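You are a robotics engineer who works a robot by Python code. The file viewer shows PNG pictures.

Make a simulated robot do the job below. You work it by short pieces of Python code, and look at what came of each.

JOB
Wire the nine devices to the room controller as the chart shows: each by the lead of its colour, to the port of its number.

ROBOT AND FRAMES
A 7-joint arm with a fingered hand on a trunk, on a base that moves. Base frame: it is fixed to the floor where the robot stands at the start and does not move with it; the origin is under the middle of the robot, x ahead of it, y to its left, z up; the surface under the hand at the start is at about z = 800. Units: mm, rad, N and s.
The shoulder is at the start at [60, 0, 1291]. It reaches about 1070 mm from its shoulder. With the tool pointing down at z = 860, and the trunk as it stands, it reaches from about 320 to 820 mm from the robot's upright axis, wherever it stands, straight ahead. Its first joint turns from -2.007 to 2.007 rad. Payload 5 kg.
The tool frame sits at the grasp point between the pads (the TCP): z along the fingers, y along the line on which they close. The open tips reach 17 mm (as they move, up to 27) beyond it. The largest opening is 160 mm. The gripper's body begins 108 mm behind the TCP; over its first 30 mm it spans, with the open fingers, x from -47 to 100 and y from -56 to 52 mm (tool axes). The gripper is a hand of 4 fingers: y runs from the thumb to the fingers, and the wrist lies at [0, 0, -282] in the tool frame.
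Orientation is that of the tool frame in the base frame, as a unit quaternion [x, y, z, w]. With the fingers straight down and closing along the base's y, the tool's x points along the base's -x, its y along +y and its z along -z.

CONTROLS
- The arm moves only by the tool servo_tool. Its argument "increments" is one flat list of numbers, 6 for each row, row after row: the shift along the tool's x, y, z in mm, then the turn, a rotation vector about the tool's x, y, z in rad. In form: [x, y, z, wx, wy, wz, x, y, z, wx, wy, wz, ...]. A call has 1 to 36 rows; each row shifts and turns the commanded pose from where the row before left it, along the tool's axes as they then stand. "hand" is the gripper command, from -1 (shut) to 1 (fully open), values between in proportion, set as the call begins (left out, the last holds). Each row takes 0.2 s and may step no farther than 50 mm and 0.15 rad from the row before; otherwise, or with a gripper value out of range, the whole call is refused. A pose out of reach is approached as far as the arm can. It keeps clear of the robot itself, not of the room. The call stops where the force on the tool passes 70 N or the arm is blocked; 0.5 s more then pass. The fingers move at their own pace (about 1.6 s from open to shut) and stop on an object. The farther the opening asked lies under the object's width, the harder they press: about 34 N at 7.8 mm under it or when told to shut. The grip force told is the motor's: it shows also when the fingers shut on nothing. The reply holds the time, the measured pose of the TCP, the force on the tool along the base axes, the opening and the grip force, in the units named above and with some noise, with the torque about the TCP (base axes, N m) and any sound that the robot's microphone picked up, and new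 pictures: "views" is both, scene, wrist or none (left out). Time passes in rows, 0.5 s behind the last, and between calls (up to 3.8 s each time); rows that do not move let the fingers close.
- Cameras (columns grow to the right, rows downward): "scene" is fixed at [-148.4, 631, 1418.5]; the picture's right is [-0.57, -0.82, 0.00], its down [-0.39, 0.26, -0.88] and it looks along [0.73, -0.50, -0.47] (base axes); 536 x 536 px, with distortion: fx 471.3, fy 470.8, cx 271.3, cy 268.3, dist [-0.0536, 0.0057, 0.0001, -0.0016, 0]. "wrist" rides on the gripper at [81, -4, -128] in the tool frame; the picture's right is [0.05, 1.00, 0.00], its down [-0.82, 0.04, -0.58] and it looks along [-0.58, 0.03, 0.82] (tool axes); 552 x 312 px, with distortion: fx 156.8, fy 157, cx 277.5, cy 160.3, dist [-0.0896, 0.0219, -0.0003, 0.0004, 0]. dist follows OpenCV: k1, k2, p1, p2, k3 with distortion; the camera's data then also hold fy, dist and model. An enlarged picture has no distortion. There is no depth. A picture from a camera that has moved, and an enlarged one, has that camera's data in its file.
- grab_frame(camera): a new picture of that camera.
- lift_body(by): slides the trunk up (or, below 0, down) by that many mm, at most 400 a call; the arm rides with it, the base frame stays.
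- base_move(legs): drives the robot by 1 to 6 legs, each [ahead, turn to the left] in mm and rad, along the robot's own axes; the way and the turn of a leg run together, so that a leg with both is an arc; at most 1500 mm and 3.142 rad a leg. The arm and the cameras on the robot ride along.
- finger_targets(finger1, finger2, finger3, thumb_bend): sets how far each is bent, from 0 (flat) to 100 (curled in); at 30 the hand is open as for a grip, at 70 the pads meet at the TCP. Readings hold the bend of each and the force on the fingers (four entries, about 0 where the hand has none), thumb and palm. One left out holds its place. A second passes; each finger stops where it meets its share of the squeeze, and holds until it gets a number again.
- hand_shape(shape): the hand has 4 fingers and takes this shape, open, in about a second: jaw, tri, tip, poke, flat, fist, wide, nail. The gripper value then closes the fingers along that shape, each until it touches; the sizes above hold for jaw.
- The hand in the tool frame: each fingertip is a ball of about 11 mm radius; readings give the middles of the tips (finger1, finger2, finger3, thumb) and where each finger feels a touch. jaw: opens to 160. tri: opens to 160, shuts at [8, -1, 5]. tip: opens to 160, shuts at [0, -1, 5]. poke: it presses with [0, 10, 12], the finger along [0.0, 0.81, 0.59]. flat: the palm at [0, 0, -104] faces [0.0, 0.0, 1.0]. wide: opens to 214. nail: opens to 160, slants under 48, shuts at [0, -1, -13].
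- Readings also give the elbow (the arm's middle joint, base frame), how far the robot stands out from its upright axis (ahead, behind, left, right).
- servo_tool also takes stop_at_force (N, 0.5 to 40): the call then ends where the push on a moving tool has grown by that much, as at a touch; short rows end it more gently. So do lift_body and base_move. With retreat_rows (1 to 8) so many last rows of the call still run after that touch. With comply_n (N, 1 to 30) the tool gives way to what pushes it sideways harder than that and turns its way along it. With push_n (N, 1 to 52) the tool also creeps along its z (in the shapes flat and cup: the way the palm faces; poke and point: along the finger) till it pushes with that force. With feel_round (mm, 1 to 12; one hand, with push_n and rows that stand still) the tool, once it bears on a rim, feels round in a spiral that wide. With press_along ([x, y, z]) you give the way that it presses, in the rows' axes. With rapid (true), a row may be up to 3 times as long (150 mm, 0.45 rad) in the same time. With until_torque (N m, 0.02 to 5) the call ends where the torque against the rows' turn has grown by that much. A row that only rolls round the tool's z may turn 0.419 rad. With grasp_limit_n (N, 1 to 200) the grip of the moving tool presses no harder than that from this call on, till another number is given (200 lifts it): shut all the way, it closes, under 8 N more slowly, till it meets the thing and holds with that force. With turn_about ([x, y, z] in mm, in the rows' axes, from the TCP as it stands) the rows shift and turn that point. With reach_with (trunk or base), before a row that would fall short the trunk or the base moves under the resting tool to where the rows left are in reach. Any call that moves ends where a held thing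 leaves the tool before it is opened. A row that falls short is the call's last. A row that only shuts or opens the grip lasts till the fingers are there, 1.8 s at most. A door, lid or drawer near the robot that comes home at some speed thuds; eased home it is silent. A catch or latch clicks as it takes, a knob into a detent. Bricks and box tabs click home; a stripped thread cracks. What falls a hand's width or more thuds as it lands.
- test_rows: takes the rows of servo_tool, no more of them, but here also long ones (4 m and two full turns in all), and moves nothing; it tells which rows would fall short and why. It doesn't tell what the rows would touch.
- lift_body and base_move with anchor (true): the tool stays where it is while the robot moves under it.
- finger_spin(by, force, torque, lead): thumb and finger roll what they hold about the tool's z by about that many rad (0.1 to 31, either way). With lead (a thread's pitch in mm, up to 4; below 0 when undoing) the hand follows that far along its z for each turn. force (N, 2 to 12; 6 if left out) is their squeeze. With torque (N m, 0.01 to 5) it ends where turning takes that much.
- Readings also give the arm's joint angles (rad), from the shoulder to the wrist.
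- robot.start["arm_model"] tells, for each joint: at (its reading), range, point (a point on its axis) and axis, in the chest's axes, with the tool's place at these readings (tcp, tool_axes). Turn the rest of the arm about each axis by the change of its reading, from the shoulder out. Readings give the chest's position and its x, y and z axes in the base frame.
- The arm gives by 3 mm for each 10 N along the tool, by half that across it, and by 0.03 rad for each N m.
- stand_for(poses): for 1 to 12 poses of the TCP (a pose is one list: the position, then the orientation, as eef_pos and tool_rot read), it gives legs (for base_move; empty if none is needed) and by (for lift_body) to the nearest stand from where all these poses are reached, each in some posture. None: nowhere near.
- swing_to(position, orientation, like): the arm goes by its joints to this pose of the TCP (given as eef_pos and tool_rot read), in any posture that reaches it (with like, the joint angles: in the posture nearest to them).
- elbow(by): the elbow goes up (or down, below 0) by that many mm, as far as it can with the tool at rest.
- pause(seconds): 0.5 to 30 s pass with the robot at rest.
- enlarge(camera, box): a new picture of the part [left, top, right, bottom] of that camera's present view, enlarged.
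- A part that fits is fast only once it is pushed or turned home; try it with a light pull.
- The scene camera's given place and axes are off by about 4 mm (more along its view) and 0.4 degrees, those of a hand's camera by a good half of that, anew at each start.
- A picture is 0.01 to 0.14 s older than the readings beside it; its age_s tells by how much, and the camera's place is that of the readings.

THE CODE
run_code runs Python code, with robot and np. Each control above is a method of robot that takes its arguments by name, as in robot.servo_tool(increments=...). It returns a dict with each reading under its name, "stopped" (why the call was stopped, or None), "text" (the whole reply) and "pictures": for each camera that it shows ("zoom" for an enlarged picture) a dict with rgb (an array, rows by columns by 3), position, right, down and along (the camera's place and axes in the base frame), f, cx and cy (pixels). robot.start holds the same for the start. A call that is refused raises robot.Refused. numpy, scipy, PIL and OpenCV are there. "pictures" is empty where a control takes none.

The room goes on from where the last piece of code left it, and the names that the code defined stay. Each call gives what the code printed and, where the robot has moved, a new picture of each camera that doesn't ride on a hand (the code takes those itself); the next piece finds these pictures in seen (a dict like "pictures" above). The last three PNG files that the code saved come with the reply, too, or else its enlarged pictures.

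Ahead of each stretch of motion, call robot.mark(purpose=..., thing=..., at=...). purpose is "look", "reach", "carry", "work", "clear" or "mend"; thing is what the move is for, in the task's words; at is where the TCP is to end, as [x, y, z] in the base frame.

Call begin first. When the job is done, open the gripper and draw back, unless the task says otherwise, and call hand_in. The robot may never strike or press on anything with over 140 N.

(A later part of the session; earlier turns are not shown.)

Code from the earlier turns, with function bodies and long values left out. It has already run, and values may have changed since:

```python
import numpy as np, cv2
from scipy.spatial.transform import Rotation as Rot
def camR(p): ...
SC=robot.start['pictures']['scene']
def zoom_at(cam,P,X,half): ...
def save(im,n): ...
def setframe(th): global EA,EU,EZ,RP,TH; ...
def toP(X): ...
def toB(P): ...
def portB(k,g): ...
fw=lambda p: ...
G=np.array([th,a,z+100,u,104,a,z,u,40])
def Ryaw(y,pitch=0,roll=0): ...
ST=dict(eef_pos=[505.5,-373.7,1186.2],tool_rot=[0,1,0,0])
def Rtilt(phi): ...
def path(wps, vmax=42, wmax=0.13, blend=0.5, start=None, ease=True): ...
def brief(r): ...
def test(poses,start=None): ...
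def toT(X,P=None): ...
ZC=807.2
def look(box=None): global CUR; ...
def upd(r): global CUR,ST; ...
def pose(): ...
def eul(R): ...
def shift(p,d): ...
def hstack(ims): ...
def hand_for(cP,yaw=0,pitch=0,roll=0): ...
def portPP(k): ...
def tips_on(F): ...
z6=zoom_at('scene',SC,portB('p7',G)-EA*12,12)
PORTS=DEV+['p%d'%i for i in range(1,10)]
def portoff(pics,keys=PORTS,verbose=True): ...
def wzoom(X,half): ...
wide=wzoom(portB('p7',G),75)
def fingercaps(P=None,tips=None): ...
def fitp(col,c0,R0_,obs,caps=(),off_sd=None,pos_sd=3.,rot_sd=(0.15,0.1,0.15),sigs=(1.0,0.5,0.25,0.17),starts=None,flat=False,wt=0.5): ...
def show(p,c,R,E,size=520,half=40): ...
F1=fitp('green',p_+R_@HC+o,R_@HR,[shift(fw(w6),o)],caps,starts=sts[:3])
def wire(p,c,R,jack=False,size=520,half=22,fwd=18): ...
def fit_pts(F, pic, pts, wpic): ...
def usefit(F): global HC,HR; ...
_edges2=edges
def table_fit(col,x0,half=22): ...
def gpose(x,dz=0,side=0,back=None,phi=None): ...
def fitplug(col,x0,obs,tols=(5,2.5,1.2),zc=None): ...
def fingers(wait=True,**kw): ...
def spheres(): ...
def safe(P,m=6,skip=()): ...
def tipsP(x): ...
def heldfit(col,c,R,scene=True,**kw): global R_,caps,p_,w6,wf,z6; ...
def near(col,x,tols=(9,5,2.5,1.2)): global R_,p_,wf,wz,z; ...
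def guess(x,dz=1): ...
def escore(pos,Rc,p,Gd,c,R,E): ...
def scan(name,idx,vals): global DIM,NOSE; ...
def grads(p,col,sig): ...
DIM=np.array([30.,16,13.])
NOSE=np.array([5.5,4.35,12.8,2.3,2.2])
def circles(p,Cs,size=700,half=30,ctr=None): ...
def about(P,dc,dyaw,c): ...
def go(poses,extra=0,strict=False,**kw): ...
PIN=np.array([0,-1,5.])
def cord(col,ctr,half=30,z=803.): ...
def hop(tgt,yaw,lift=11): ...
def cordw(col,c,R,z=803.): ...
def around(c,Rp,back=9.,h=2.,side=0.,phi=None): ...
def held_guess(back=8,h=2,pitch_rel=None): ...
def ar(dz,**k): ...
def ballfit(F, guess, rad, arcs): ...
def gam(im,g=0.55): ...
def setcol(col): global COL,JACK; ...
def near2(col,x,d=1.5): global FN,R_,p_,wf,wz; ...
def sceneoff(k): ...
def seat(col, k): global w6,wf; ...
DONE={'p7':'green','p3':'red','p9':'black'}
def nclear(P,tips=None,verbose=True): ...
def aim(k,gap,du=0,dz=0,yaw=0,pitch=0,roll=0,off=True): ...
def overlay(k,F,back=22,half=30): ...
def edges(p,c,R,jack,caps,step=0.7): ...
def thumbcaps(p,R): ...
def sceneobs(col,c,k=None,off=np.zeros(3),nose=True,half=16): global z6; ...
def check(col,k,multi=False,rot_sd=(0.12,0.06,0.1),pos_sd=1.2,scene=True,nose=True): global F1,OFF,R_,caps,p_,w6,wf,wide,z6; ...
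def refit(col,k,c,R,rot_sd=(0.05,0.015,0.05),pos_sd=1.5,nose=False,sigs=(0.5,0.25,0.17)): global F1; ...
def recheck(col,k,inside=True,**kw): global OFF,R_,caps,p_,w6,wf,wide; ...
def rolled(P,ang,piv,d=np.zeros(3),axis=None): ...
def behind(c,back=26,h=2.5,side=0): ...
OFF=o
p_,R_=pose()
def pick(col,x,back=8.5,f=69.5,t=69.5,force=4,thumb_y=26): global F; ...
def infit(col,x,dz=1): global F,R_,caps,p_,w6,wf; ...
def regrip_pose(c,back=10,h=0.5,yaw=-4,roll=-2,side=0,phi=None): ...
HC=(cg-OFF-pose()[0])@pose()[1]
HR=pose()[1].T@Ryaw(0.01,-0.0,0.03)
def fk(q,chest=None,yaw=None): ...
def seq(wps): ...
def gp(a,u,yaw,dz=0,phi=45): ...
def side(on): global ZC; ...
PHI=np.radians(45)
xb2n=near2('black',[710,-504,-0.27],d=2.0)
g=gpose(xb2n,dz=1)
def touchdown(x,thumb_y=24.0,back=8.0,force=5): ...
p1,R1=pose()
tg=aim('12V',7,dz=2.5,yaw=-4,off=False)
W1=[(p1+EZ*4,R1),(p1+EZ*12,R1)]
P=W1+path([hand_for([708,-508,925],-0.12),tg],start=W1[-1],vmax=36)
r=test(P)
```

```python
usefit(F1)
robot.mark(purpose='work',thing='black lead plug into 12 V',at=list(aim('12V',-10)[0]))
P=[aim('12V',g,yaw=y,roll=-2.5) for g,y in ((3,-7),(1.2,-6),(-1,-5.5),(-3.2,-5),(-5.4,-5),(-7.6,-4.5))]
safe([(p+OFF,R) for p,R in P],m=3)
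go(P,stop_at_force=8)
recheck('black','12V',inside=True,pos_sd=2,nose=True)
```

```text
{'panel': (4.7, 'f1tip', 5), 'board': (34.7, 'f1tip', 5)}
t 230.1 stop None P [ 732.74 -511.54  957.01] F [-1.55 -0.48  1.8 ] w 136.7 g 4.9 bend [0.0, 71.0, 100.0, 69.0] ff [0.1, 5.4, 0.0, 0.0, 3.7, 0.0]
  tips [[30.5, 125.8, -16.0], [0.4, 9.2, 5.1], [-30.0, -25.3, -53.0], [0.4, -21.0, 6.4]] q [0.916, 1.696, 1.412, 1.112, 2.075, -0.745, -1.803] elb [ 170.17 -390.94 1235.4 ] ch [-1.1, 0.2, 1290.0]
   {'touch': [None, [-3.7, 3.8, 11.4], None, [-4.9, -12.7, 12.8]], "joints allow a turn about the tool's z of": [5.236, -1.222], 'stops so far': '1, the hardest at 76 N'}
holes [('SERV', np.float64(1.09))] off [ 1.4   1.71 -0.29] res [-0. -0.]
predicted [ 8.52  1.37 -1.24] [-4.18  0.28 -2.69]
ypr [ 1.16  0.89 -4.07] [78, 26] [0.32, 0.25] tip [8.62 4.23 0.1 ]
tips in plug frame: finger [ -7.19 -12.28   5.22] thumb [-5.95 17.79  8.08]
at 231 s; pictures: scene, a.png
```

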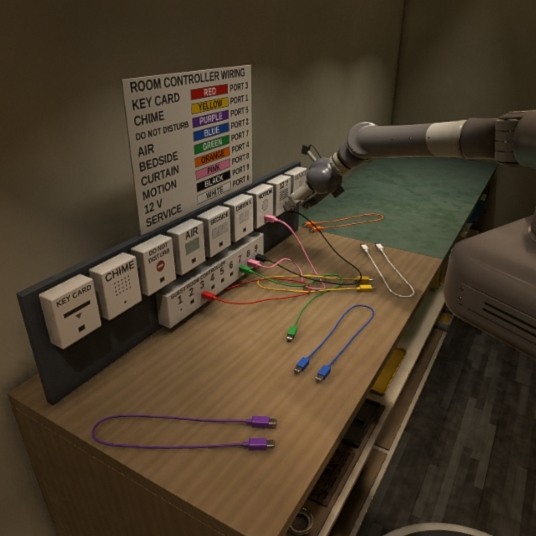

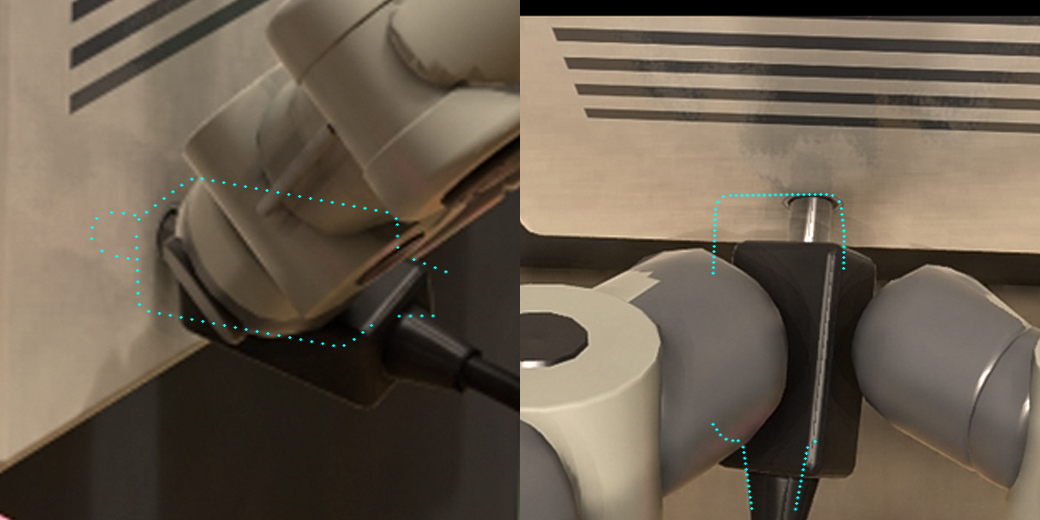

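```python
OFF=toB([0.9,0.8,-0.2]); caps=fingercaps((p_+OFF,R_)); best=None
zs=sceneobs('black',portB('12V',G)-EA*22,'12V',OFF,False); w6=wzoom(portB('12V',G)-EA*20,50)
for ro in (-30,-38,-46):
  for dep in (2.5,4):
    for pi in (-4,-10):
        Rg=Ryaw(*np.radians([-3,pi,ro])); cg=portB('12V',G)+EA*dep-Rg[:,0]*25
        Fx=fitp('black',cg,Rg,[shift(fw(w6),OFF)],caps,pos_sd=1.5,rot_sd=(0.1,0.08,0.08),sigs=(1,0.5,0.25))
        if best is None or Fx['cost']<best['cost']: best=Fx
F1=best; F1['offs']=np.array([OFF,OFF]); print(eul(F1['R']),toP(F1['c']+F1['R'][:,0]*25)-portPP('12V'),F1['q'],F1['n']); tips_on(F1)
c,R=F1['c'],F1['R']; es=_edges2(zs,c,R,True,[])
save(hstack([show(zs,c-R[:,0]*3,R,(es[0][::2]+[3,0,0],),half=33),F1['ims'][0]]),'a.png')
print([(toP(p_+OFF+R_@ST['fingertips'][i])-portPP('12V')) for i in (0,1,3)], toP(c)-portPP('12V'))
save(hstack([gam(w6['rgb'],.6),gam(z6['rgb'],.6)]),'b.png')
```

```text
[ -0.97 -15.15 -41.65] [3.03 1.15 3.03] [0.83] [94]
tips in plug frame: finger [  0.32 -15.09   0.71] thumb [ 0.63  7.06 21.28]
[array([ -16.28, -127.52,   36.64]), array([-23.73,  -9.2 ,   6.77]), array([-23.09,  21.01,   7.47])] [-21.1    1.55  -3.51]
at 231 s; pictures: a.png, b.png
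```

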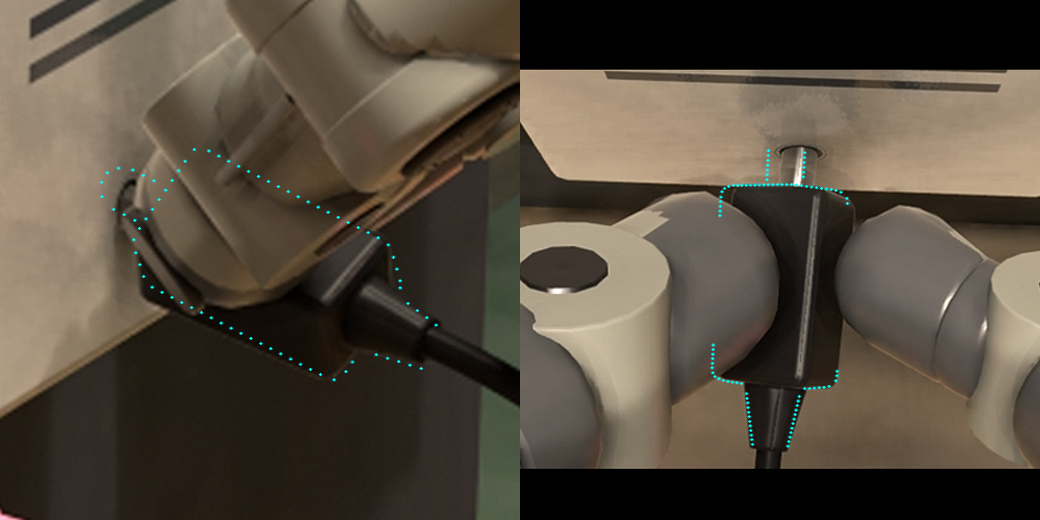

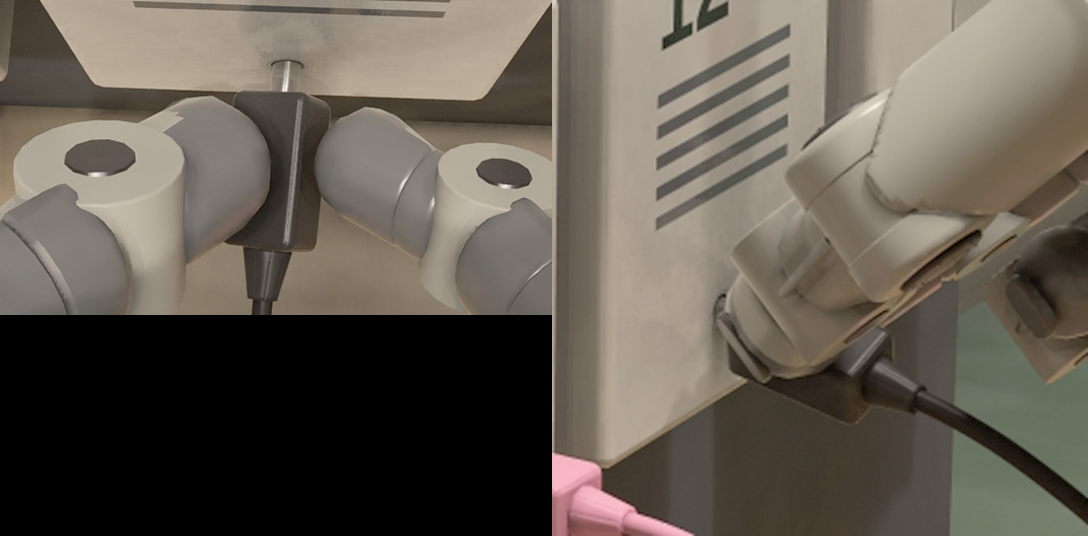

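```python
robot.mark(purpose='mend',thing='grip the black plug anew in 12 V',at=list(pose()[0]-EA*8-EZ*13))
fingers(finger2=63,thumb_bend=63,wait=False)
wf=look(); p_,R_=pose(); o,n=portoff([fw(wzoom(portB('12V',G),140))],keys=['SERV','CURT']); OFF=o
caps=fingercaps((p_+OFF,R_)); w6=wzoom(portB('12V',G)-EA*20,50); zs=sceneobs('black',portB('12V',G)-EA*22,'12V',OFF,False)
save(hstack([gam(w6['rgb'],.6),gam(z6['rgb'],.6)]),'b.png')
def portfit(col,k,rolls=(0,),deps=(3,5),pitches=(-4,-10),yaws=(0,),scene=True):
    global F1
    best=None; tl=DIM[0]/2+NOSE[2]; jack=col in('black','yellow'); pw=shift(fw(w6),OFF); Gs=[grads(pw,col,1.8),grads(zs,col,3.0)]; cand=[]
    for ro in rolls:
      for pi in pitches:
        for ya in yaws:
          Rg=Ryaw(*np.radians([ya,pi,ro])); c0=portB(k,G)+EA*1.0+Rg[:,0]*(np.mean(deps)-1-tl); E=[edges(p,c0,Rg,jack,caps) for p in(pw,zs)]
          for dep in deps:
            cg=portB(k,G)+EA*1.0+Rg[:,0]*(dep-1-tl); cand.append((sum(escore(p['position'],camR(p),p,g,cg,Rg,e).sum() for p,g,e in zip((pw,zs),Gs,E)),cg,Rg))
    cand.sort(key=lambda t:-t[0])
    for s,cg,Rg in cand[:4]:
        Fx=fitp(col,cg,Rg,[pw]+([zs] if scene else []),caps,pos_sd=0.8,rot_sd=(0.1,0.04,0.04),sigs=(0.5,0.25))
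        if best is None or Fx['cost']<best['cost']: best=Fx
    F1=best; F1['offs']=np.array([OFF,OFF]); c,R=F1['c'],F1['R']; print('ypr',eul(R),'tip',toP(c+R[:,0]*tl)-portPP(k),F1['q'],F1['n']); tips_on(F1)
    es=_edges2(zs,c,R,jack,[]); save(hstack([show(zs,c-R[:,0]*3,R,(es[0][::2]+[3,0,0],),half=33),F1['ims'][0]]),'a.png')
portfit('black','12V',rolls=(-55,-45,-35,-25),deps=(2,3,4,5),pitches=(-3,-6,-9,-12,-15),yaws=(-8,-4,0,4))
```

```text
t 231.5 stop None P [ 734.6  -510.73  955.82] F [-0.12 -0.49  0.5 ] w 142.9 g 0.0 bend [0.0, 63.0, 100.0, 63.0] ff [0.0, 0.0, 0.0, 0.0, 0.0, 0.0]
  tips [[30.5, 125.8, -16.0], [-0.1, 25.5, 6.2], [-30.0, -25.3, -53.0], [0.6, -27.1, 4.6]] q [0.913, 1.696, 1.41, 1.11, 2.073, -0.744, -1.801] elb [ 169.7  -391.71 1234.3 ] ch [-0.7, 0.5, 1290.0]
   {'mean force': [-0.16, -0.01, 0.3], 'stops so far': '1, the hardest at 76 N'}
holes [('SERV', np.float64(1.06))] off [0.94 0.54 0.03] res [-0. -0.]
ypr [ -3.77 -11.47 -46.46] tip [4.08 0.05 0.53] [0.93, 0.1] [155, 94]
tips in plug frame: finger [  1.03 -25.3  -13.88] thumb [-2.44  6.84 27.64]
at 232 s; pictures: scene, b.png, a.png
```

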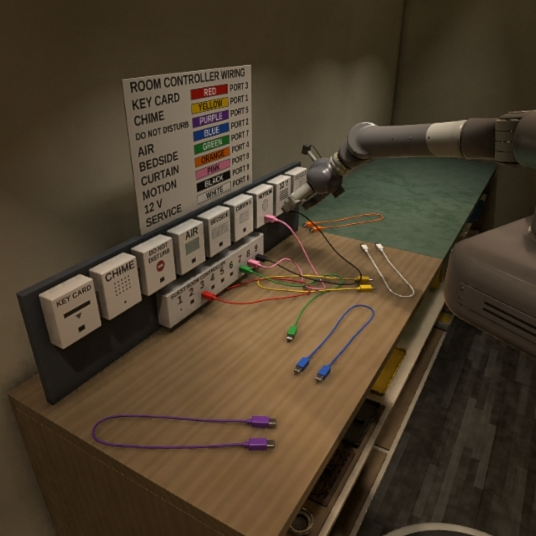

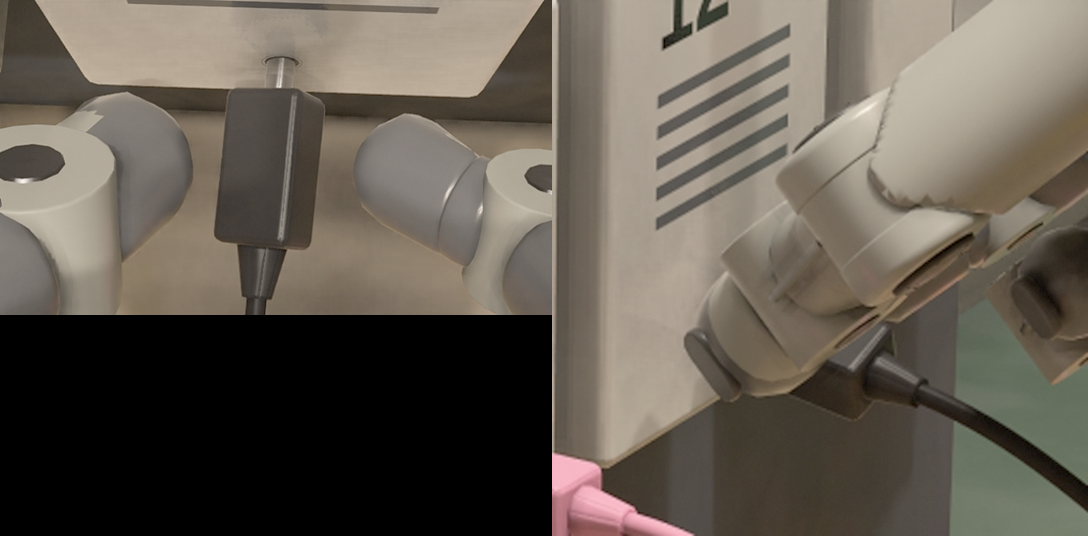

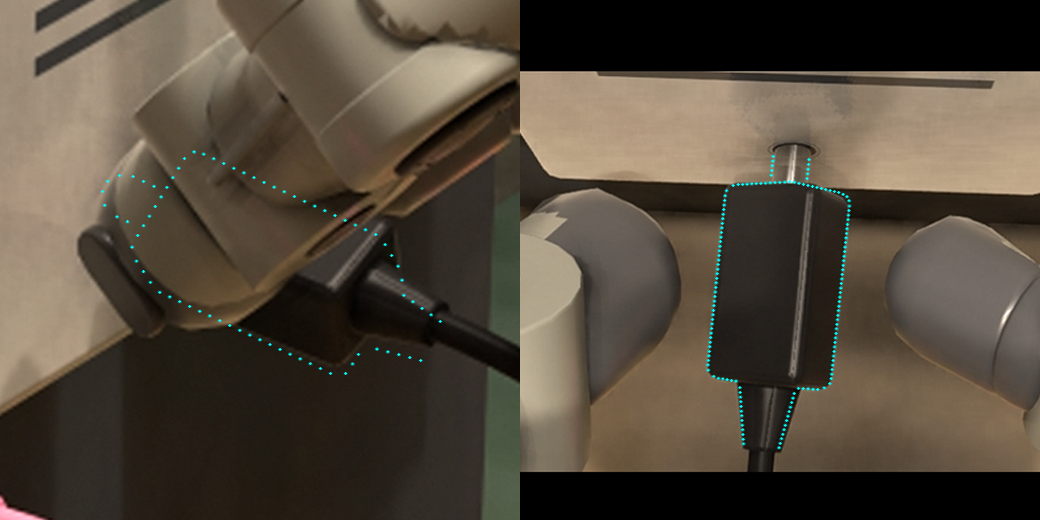

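```python
Rg=Ryaw(*np.radians([-3.8,-9.5,-46])); cF=portB('12V',G)+EA*4+EZ*0.4-Rg[:,0]*25
def regrip_pose(pt,yaw=-4,roll=0,ty=3.0,phi=None):
    Rn=Ryaw(np.radians(yaw),0,np.radians(roll))@Rtilt(PHI if phi is None else phi)
    return pt-Rn@np.array([0,ty,5.8]),Rn
tg=regrip_pose(cF-OFF-Rg[:,0]*9.5,yaw=-5,roll=16,ty=2.0); P=path([tg],vmax=5,wmax=0.07); safe([(p+OFF,R) for p,R in P],m=2); r=test(P); assert 'every row' in r['text']
go(P)
wf=look(); p_,R_=pose(); o,n=portoff([fw(wzoom(portB('12V',G),140))],keys=['SERV','CURT']); OFF=o
caps=fingercaps((p_+OFF,R_)); w6=wzoom(portB('12V',G)-EA*20,50); zs=sceneobs('black',portB('12V',G)-EA*22,'12V',OFF,False)
portfit('black','12V',rolls=(-55,-45,-35),deps=(3,4,5),pitches=(-6,-9,-12),yaws=(-8,-4,0),scene=False)
print([toT(x) for x in (F1['c']-OFF-F1['R'][:,0]*9,)])
```

```text
{'panel': (6.0, 'f1tip', 0), 'board': (36.0, 'f1tip', 0)}
5 every row is in reach
fingertips at the last pose, as now bent (base frame): [[929.0, -265.0, 943.0], [887.0, -166.0, 935.0], [813.0, -148.0, 968.0], [868.0, -120.0, 950.0]]
t 232.8 stop None P [ 729.36 -505.5   944.56] F [ 0.41 -0.3  -0.5 ] w 142.4 g 0.0 bend [0.0, 63.0, 100.0, 63.0] ff [0.0, 0.0, 0.0, 0.1, 0.1, 0.1]
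  tips [[30.5, 125.8, -16.0], [-0.1, 25.5, 6.2], [-30.0, -25.3, -53.0], [0.6, -27.1, 4.6]] q [0.918, 1.761, 1.466, 1.042, 2.224, -0.817, -1.751] elb [ 170.32 -389.68 1214.5 ] ch [-0.6, 0.3, 1290.0]
   {"joints allow a turn about the tool's z of": [5.061, -1.222], 'stops so far': '1, the hardest at 76 N'}
holes [('SERV', np.float64(1.08))] off [-0.13  0.42 -0.29] res [-0.  0.]
ypr [ -3.63  -9.35 -32.02] tip [ 3.64 -0.03  0.71] [0.87] [157]
tips in plug frame: finger [-10.65 -13.85 -17.77] thumb [-7.26 20.28 22.16]
[array([0.96, 2.98, 4.81])]
at 233 s; pictures: scene, a.png
```

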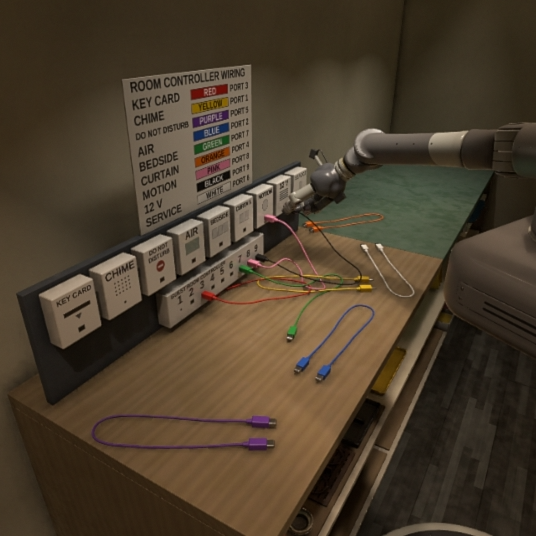

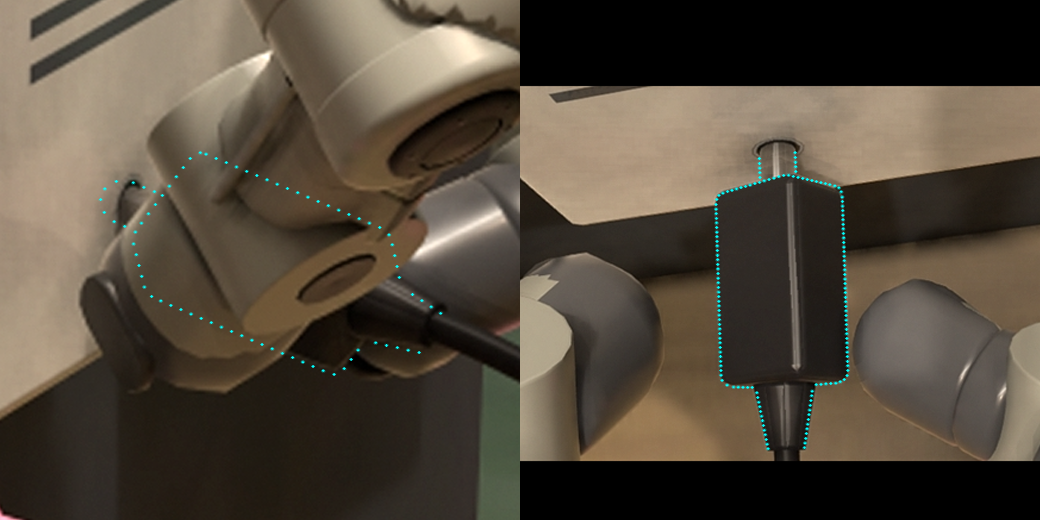

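```python
fingers(finger2=72.5,thumb_bend=72.5,wait=False)
def see(col,k,keys=None,**kw):
    global wf,p_,R_,OFF,caps,w6,zs
    wf=look(); p_,R_=pose(); o,n=portoff([fw(wzoom(portB(k,G),140))],keys=keys or [q for q in PORTS if q not in DONE and q!=k])
    if n: OFF=o
    caps=fingercaps((p_+OFF,R_)); w6=wzoom(portB(k,G)-EA*20,50); zs=sceneobs(col,portB(k,G)-EA*22,k,OFF,False); portfit(col,k,**kw)
see('black','12V',rolls=(-75,-65,-55,-45,-35,-25),deps=(2,3,4,5),pitches=(-6,-9,-12),yaws=(-12,-8,-4,0,4,8),scene=False)
```

```text
t 234.2 stop None P [ 726.91 -506.8   944.64] F [ 0.51 -0.57 -0.1 ] w 113.8 g 13.9 bend [0.0, 58.0, 100.0, 77.0] ff [0.0, 14.4, 0.1, 0.0, 14.2, 0.0]
  tips [[30.5, 125.8, -16.0], [-0.3, 32.8, 11.1], [-30.0, -25.3, -53.0], [0.5, 2.2, -3.1]] q [0.92, 1.759, 1.466, 1.045, 2.224, -0.815, -1.752] elb [ 168.9 -389.9 1210.6] ch [-0.5, 0.3, 1290.0]
   {'mean force': [-1.18, 0.62, 0.64], 'touch': [None, [-1.9, 26.9, 7.9], None, [1.9, 10.3, 1.9]], 'stops so far': '1, the hardest at 76 N'}
no holes
ypr [ -0.08 -12.28 -47.12] tip [1.93 0.01 0.34] [0.22] [82]
tips in plug frame: finger [ -9.63 -10.13 -27.34] thumb [-12.58  -5.99   6.02]
at 235 s; pictures: scene, a.png
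```

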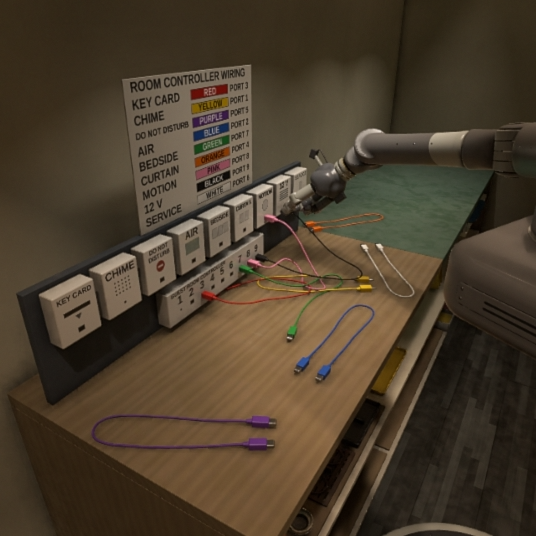

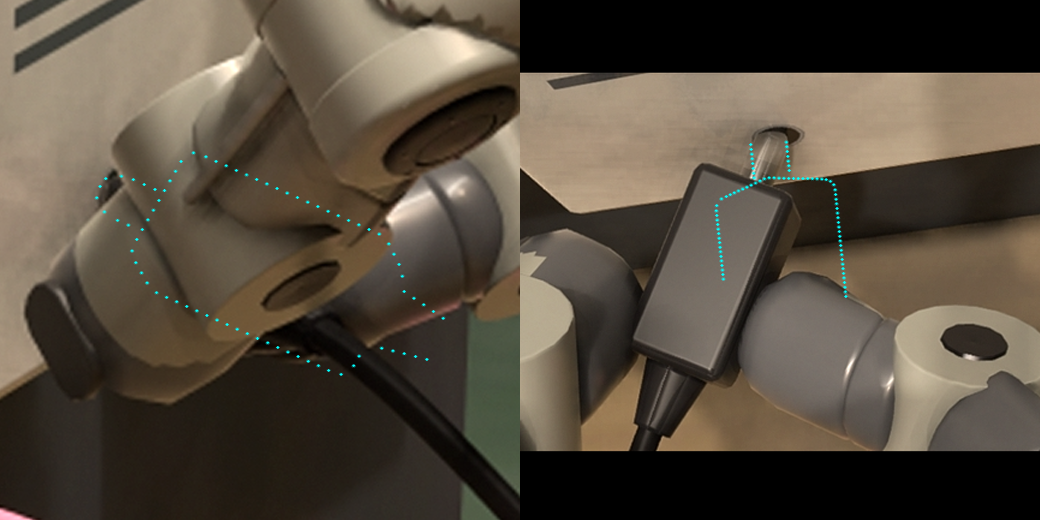

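```python
rr=robot.grab_frame(camera='wrist'); print(rr['text'])
wf=look(); w6=wzoom(portB('12V',G)-EA*20,60); z6=zoom_at('scene',SC,portB('12V',G)-EA*22,18)
save(hstack([gam(w6['rgb'],.6),gam(z6['rgb'],.6)]),'b.png')
```

```text
taken
at 235 s; pictures: b.png
```

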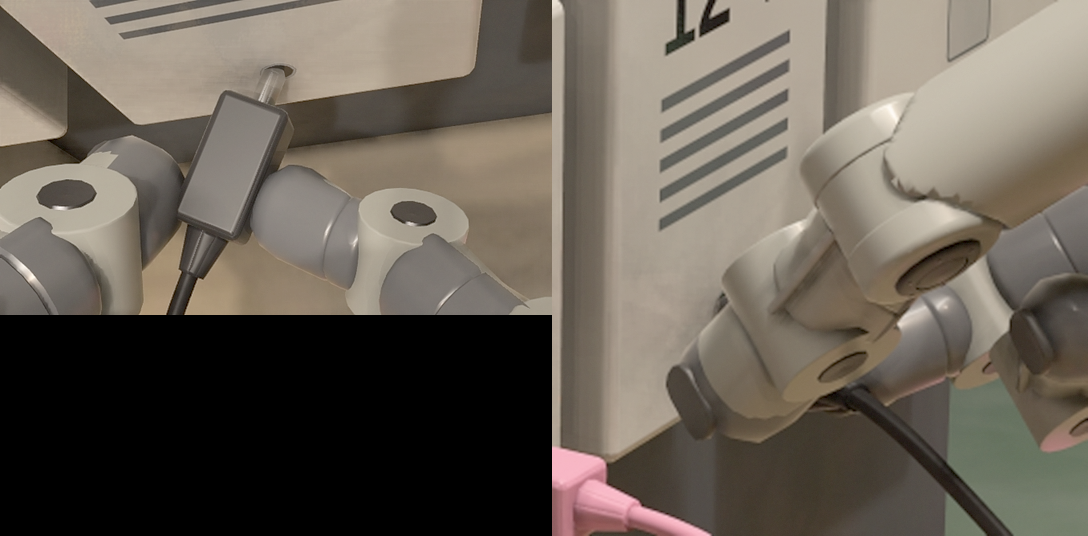

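```python
r=upd(robot.pause(seconds=0.5)); brief(r)
wf=look(); p_,R_=pose(); o,n=portoff([fw(wzoom(portB('12V',G),170))],keys=['SERV','CURT']); 
if n: OFF=o
caps=fingercaps((p_+OFF,R_)); w6=wzoom(portB('12V',G)-EA*20+EU*8,52); zs=sceneobs('black',portB('12V',G)-EA*22,'12V',OFF,False)
portfit('black','12V',rolls=(-20,-10,0,10),deps=(0,1,2,3),pitches=(0,-4,-8,-12),yaws=(-36,-32,-28,-24,-20),scene=False)
```

```text
t 235.7 stop None P [ 728.49 -507.66  944.39] F [-0.14 -1.7  -0.7 ] w 147.2 g 4.8 bend [0.0, 72.0, 100.0, 66.0] ff [0.0, 5.9, 0.0, 0.1, 4.1, 0.1]
  tips [[30.5, 125.8, -16.0], [0.1, 5.5, 4.6], [-30.0, -25.3, -53.0], [0.5, -31.0, 8.7]] q [0.92, 1.759, 1.464, 1.045, 2.222, -0.813, -1.749] elb [ 169.66 -388.27 1214.3 ] ch [-0.5, 0.3, 1290.0]
   {'mean force': [1.12, -1.46, 0.08], 'touch': [None, [1.9, -2.2, 7.8], None, [-0.9, -20.3, 4.0]], 'stops so far': '1, the hardest at 76 N'}
holes [('CURT', np.float64(1.03))] off [-0.05  0.51  0.87] res [-0. -0.]
ypr [-28.22  -2.69   6.76] tip [ 1.16 -1.31  0.17] [0.58] [112]
tips in plug frame: finger [ -3.67 -16.62  -1.83] thumb [-14.28  18.33   2.08]
at 236 s; pictures: scene, a.png
```

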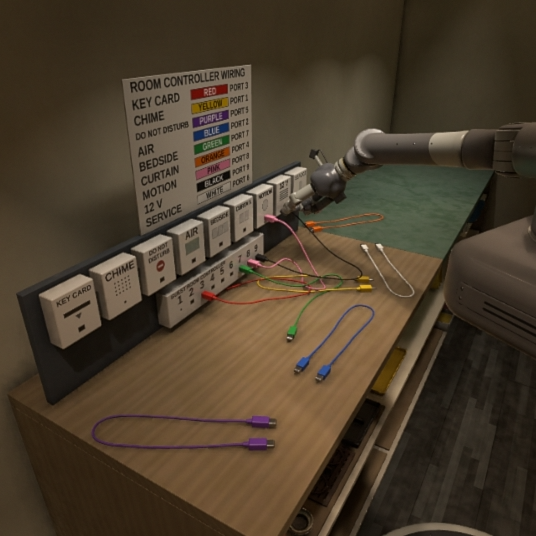

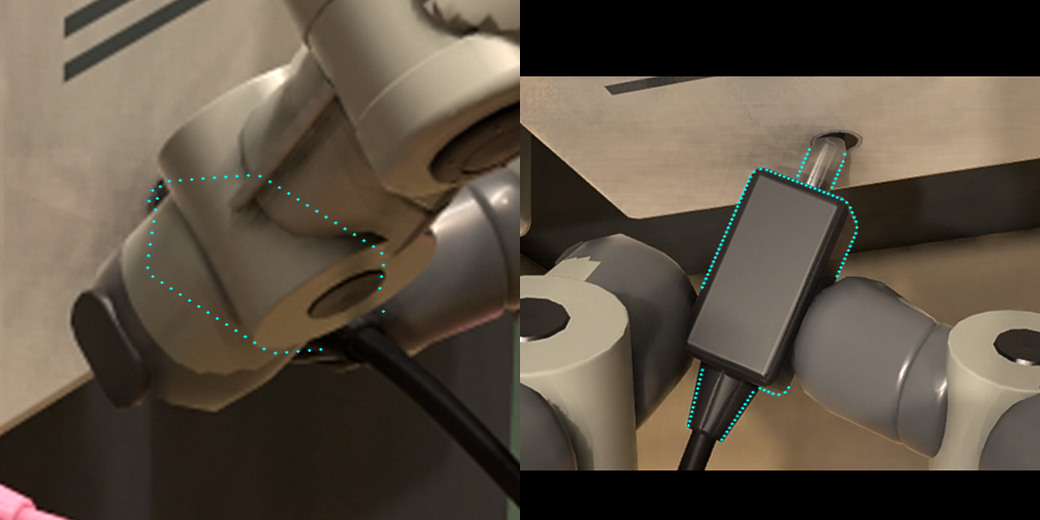

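```python
p1,R1=pose(); t=np.array(ST['fingertips']); piv=p1+R1@((t[1]+t[3])/2)
P=[rolled((p1,R1),3*k_,piv,-EU*14*k_+EA*a_+EZ*1.0*k_,axis=EZ) for k_,a_ in((.2,-.9),(.4,-1.6),(.6,-1.9),(.8,-1.8),(1,-1.2))]
go(P,stop_at_force=6)
wf=look(); p_,R_=pose(); o,n=portoff([fw(wzoom(portB('12V',G),170))],keys=['SERV','CURT']); 
if n: OFF=o
caps=fingercaps((p_+OFF,R_)); w6=wzoom(portB('12V',G)-EA*20,52); zs=sceneobs('black',portB('12V',G)-EA*22,'12V',OFF,False)
portfit('black','12V',rolls=(-5,5,15),deps=(0,1,2,3,4,5),pitches=(2,-2,-6),yaws=(-16,-12,-8,-4,0,4),scene=False)
```

```text
t 237.1 stop None P [ 725.44 -519.53  946.54] F [-1.41  1.    0.2 ] w 147.5 g 4.0 bend [0.0, 73.0, 100.0, 65.0] ff [0.0, 3.7, 0.0, 0.1, 4.4, 0.0]
  tips [[30.5, 125.8, -16.0], [0.1, 3.2, 4.3], [-30.0, -25.3, -53.0], [-0.3, -32.2, 8.4]] q [0.878, 1.784, 1.534, 0.922, 2.306, -0.935, -1.861] elb [ 184.04 -383.32 1206.8 ] ch [-0.9, 0.5, 1290.0]
   {'touch': [None, [0.4, -4.9, 4.4], None, [0.0, -21.2, 6.6]], "joints allow a turn about the tool's z of": [5.061, -1.222], 'stops so far': '1, the hardest at 76 N'}
holes [('SERV', np.float64(1.04)), ('CURT', np.float64(0.95))] off [2.63 0.88 0.14] res [ 0.01  0.17 -0.01 -0.14]
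ypr [-10.27   2.24   5.37] tip [ 1.58 -0.69  0.6 ] [0.74] [101]
tips in plug frame: finger [ -5.85 -16.81  -2.96] thumb [-8.46 18.58  0.4 ]
at 237 s; pictures: scene, a.png
```

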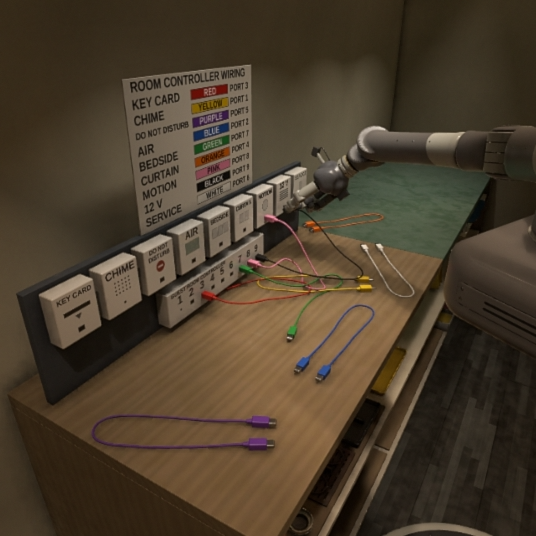

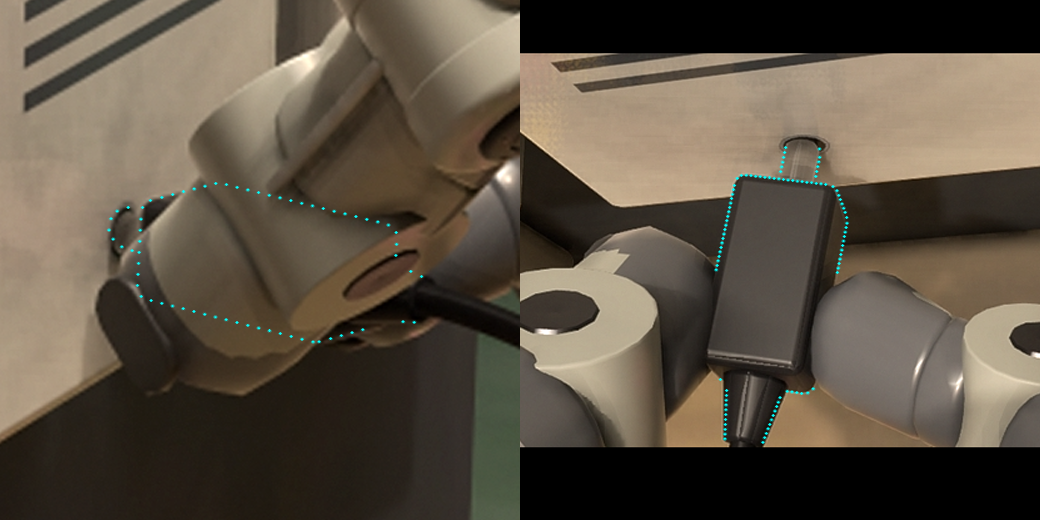

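```python
fingers(finger2=90,wait=False)
r=upd(robot.pause(seconds=0.5)); brief(r)
wf=look(); p_,R_=pose(); o,n=portoff([fw(wzoom(portB('12V',G),170))],keys=['SERV','CURT']); 
if n: OFF=o
caps=fingercaps((p_+OFF,R_)); w6=wzoom(portB('12V',G)-EA*20,52); zs=sceneobs('black',portB('12V',G)-EA*22,'12V',OFF,False)
portfit('black','12V',rolls=(-5,5,15),deps=(0,1,2,3,4,5),pitches=(6,2,-2,-6),yaws=(-28,-24,-20,-16,-12,-8,-4),scene=False)
```

```text
t 238.0 stop None P [ 725.69 -519.82  946.4 ] F [-0.65  0.97 -0.7 ] w 148.4 g 4.5 bend [0.0, 74.0, 100.0, 65.0] ff [0.0, 4.3, 0.0, 0.1, 5.1, 0.0]
  tips [[30.5, 125.8, -16.0], [-0.4, 0.8, 1.4], [-30.0, -25.3, -53.0], [-0.3, -32.2, 8.4]] q [0.878, 1.784, 1.532, 0.922, 2.304, -0.934, -1.861] elb [ 184.04 -383.32 1206.8 ] ch [-0.7, 0.5, 1290.0]
   {'mean force': [-0.5, 0.52, -0.42], 'touch': [None, [-0.2, -6.9, 4.1], None, [-0.7, -23.4, 4.0]], 'stops so far': '1, the hardest at 76 N'}
t 238.5 stop None P [ 725.68 -519.82  946.3 ] F [-0.54  0.26 -0.2 ] w 148.4 g 4.2 bend [0.0, 74.0, 100.0, 65.0] ff [0.1, 4.3, 0.1, 0.0, 5.0, 0.0]
  tips [[30.5, 125.8, -16.0], [-0.4, 0.8, 1.4], [-30.0, -25.3, -53.0], [-0.3, -32.2, 8.4]] q [0.878, 1.784, 1.532, 0.922, 2.304, -0.934, -1.861] elb [ 184.04 -383.32 1206.8 ] ch [-0.7, 0.5, 1290.0]
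   {'mean force': [-0.08, 0.13, -0.29], 'touch': [None, [0.0, -6.7, 3.2], None, [0.6, -23.4, 3.6]], 'stops so far': '1, the hardest at 76 N'}
holes [('SERV', np.float64(1.03)), ('CURT', np.float64(0.95))] off [2.61 0.91 0.21] res [ 0.01  0.21 -0.01 -0.16]
ypr [-11.53   1.95   3.1 ] tip [ 1.61 -0.63  0.58] [0.75] [96]
tips in plug frame: finger [ -8.   -16.09  -1.42] thumb [-8.56 17.54  1.18]
at 239 s; pictures: scene, a.png
```

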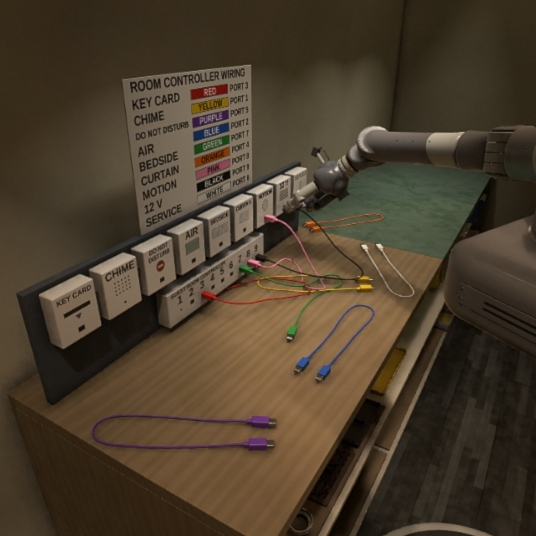

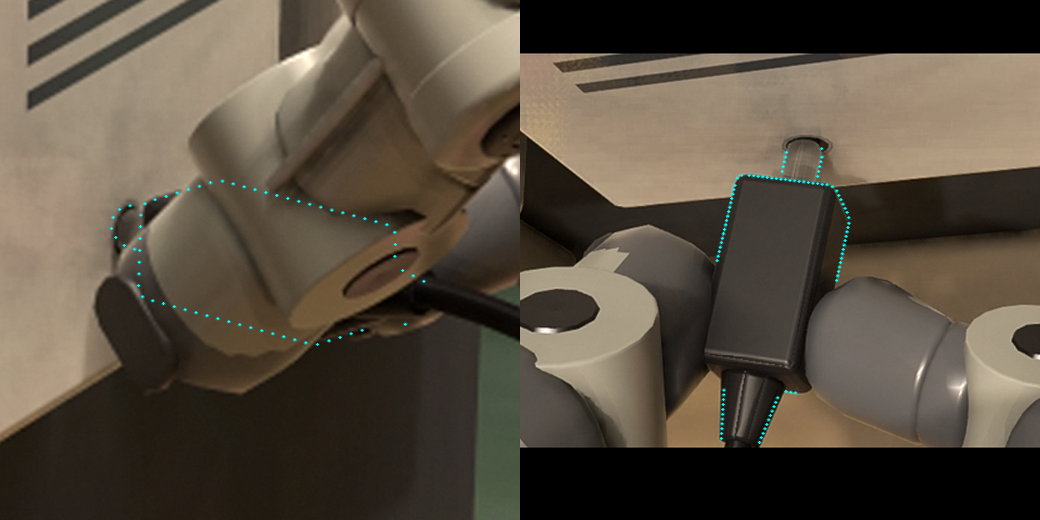

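```python
fingers(thumb_bend=67.5,wait=False)
r=upd(robot.pause(seconds=0.5)); brief(r)
wf=look(); p_,R_=pose(); o,n=portoff([fw(wzoom(portB('12V',G),170))],keys=['SERV','CURT']); 
if n: OFF=o
caps=fingercaps((p_+OFF,R_)); w6=wzoom(portB('12V',G)-EA*20,52); zs=sceneobs('black',portB('12V',G)-EA*22,'12V',OFF,False)
portfit('black','12V',rolls=(-5,5,15),deps=(0,1,2,3,4,5),pitches=(6,2,-2,-6),yaws=(-16,-12,-8,-4,0,4,8,12,16),scene=False)
```

```text
t 239.7 stop None P [ 726.67 -520.77  946.27] F [ 0.46 -0.66 -0.7 ] w 127.3 g 17.9 bend [0.0, 64.0, 100.0, 69.0] ff [0.0, 17.7, 0.0, 0.0, 17.7, 0.0]
  tips [[30.5, 125.8, -16.0], [-0.1, 20.7, 8.0], [-30.0, -25.3, -53.0], [-0.4, -10.9, 2.3]] q [0.878, 1.784, 1.532, 0.92, 2.304, -0.935, -1.861] elb [ 184.04 -383.32 1206.8 ] ch [-0.7, 0.6, 1290.0]
   {'mean force': [-0.48, 0.38, -0.09], 'touch': [None, [-0.1, 14.6, 4.8], None, [-0.3, -2.6, 4.8]], 'stops so far': '1, the hardest at 76 N'}
t 240.2 stop None P [ 726.76 -520.53  946.09] F [ 0.09 -0.04 -0.3 ] w 126.9 g 17.9 bend [0.0, 64.0, 100.0, 69.0] ff [0.1, 17.8, 0.0, 0.1, 17.7, 0.0]
  tips [[30.5, 125.8, -16.0], [-0.5, 22.1, 8.4], [-30.0, -25.3, -53.0], [-0.4, -10.9, 2.3]] q [0.878, 1.784, 1.532, 0.92, 2.304, -0.934, -1.861] elb [ 184.04 -383.32 1206.8 ] ch [-0.6, 0.4, 1290.0]
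   {'mean force': [-0.06, -0.12, 0.04], 'touch': [None, [0.2, 14.9, 5.0], None, [-0.7, -2.5, 4.7]], 'stops so far': '1, the hardest at 76 N'}
holes [('SERV', np.float64(1.05)), ('CURT', np.float64(0.99))] off [ 1.5   0.95 -0.15] res [ 0.01  0.15 -0.01 -0.13]
ypr [3.21 3.57 6.28] tip [-0.3   3.   -0.24] [0.58] [73]
tips in plug frame: finger [ -5.56 -32.2  -10.12] thumb [-7.72 -0.19 -0.29]
at 240 s; pictures: scene, a.png
```

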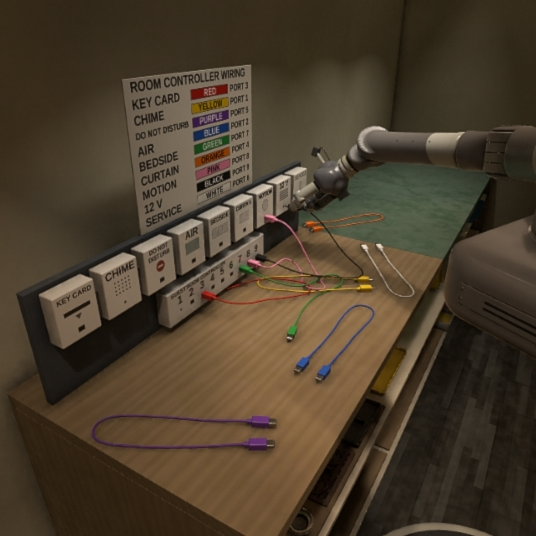

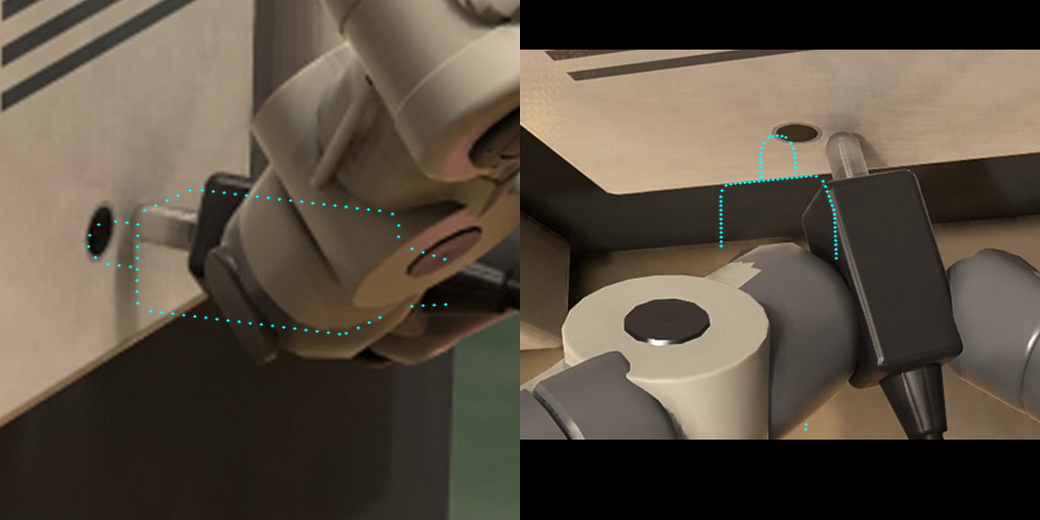

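```python
def freefit(col,k,back=(5,8,11),h=(-2,0,2),extra_roll=(-.15,0,.15),extra_yaw=(-.1,0,.1),pitch=(-.06,0,.06),nose=True,rel=None):
    # coarse search of the plug's pose between the pads, then a fine fit
    global wf,p_,R_,OFF,caps,w6,zs,HC,HR,wide
    wf=look(); p_,R_=pose(); wide=wzoom(portB(k,G),150); o,n=portoff([fw(wide)],keys=[q for q in PORTS if q not in DONE])
    if n: OFF=o
    caps=fingercaps((p_+OFF,R_)); c0,R0=held_guess(8,0,rel); w6=wzoom(c0+EA*5,56); pw=shift(fw(w6),OFF); Gd=grads(pw,col,2.2); jack=col in('black','yellow'); cand=[]
    mid=c0+OFF-R0[:,0]*8
    for ro in extra_roll:
      for ya in extra_yaw:
        for pi in pitch:
          R=R0@Ryaw(ya,pi,ro); E=edges(pw,mid+R[:,0]*8,R,jack,caps)
          for b in back:
            for hh in h:
              for sd in (-1,0,1):
                c=mid+R@[b,sd,-hh]; cand.append((escore(pw['position'],camR(pw),pw,Gd,c,R,E).sum(),c,R))
    cand.sort(key=lambda t:-t[0]); s,c,R=cand[0]
    refit(col,k,c,R,rot_sd=(0.08,0.04,0.06),pos_sd=1.5,nose=nose,sigs=(1.0,0.5,0.25,0.17))
freefit('black','12V',back=(4,5.5,7,8.5,10,11.5))
```

```text
holes [('CURT', np.float64(1.01)), ('12V', np.float64(1.03)), ('SERV', np.float64(1.05))] off [ 1.58  1.   -0.13] res [ 0.02 -0.13 -0.19 -0.    0.06  0.17]
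ypr [14.85 -8.32 26.71] [108, 119] [0.5, 0.53] tip [-0.47 -6.88 -0.05]
tips in plug frame: finger [-10.51 -15.9    0.43] thumb [-3.72 16.88 -2.04]
at 240 s; pictures: a.png
```

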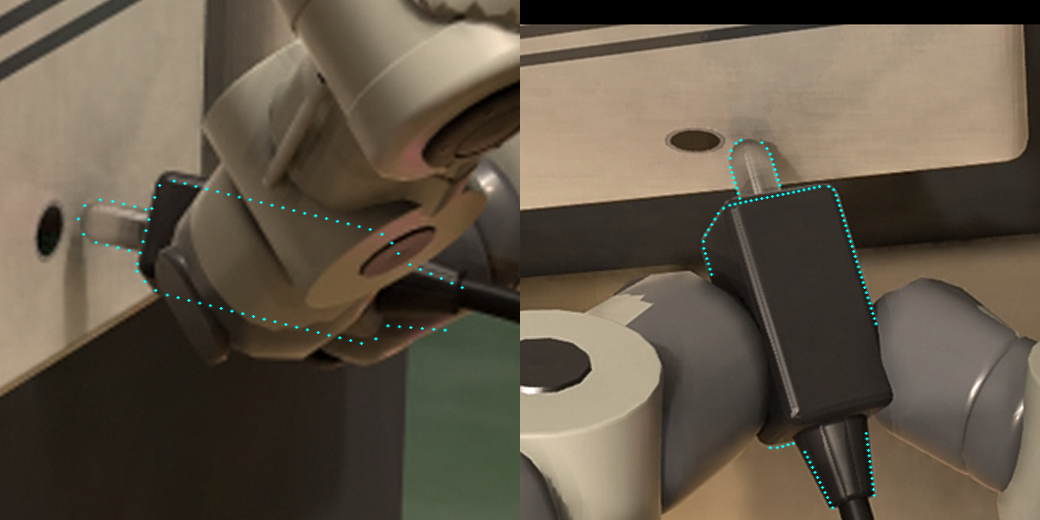

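```python
usefit(F1)
robot.mark(purpose='work',thing='black lead plug into 12 V',at=list(aim('12V',-10,yaw=3,pitch=-2,roll=24)[0]))
P=[aim('12V',g,du=u_,yaw=y,pitch=pi,roll=ro) for g,u_,y,pi,ro in ((2.2,-6,13,-7,26.5),(3,-3.5,9,-5,25.5),(2.8,-1,5,-3,24.5),(2,0,3,-2,24))]
safe([(p+OFF,R) for p,R in P+[aim('12V',-10,yaw=3,pitch=-2,roll=24)]],m=1)
go(P,stop_at_force=5)
recheck('black','12V',inside=True,pos_sd=1.5,nose=True)
```

```text
{'panel': (5.7, 'thtip', 4), 'board': (35.7, 'thtip', 4)}
t 241.5 stop None P [ 726.06 -508.21  949.67] F [0.8  0.29 0.1 ] w 126.8 g 17.8 bend [0.0, 64.0, 100.0, 69.0] ff [0.0, 17.8, 0.0, 0.0, 17.8, 0.1]
  tips [[30.5, 125.8, -16.0], [-0.5, 22.1, 8.4], [-30.0, -25.3, -53.0], [0.4, -11.0, 1.6]] q [0.894, 1.58, 1.25, 1.18, 2.028, -0.656, -1.346] elb [ 179.22 -393.32 1273.7 ] ch [-0.6, 0.4, 1290.0]
   {'touch': [None, [0.3, 14.6, 5.6], None, [0.4, -2.2, 5.2]], "joints allow a turn about the tool's z of": [4.887, -1.745], 'stops so far': '1, the hardest at 76 N'}
holes [('SERV', np.float64(1.05))] off [ 0.85  1.45 -0.37] res [-0. -0.]
predicted [-2.23 -1.42 -0.04] [ 3.07 -2.15 23.83]
ypr [ 3.08 -1.53 28.01] [106, 93] [0.71, 0.21] tip [-2.06 -1.56 -0.41]
tips in plug frame: finger [-10.6  -15.68   1.52] thumb [-3.78 17.21 -2.27]
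at 241 s; pictures: scene, a.png
```

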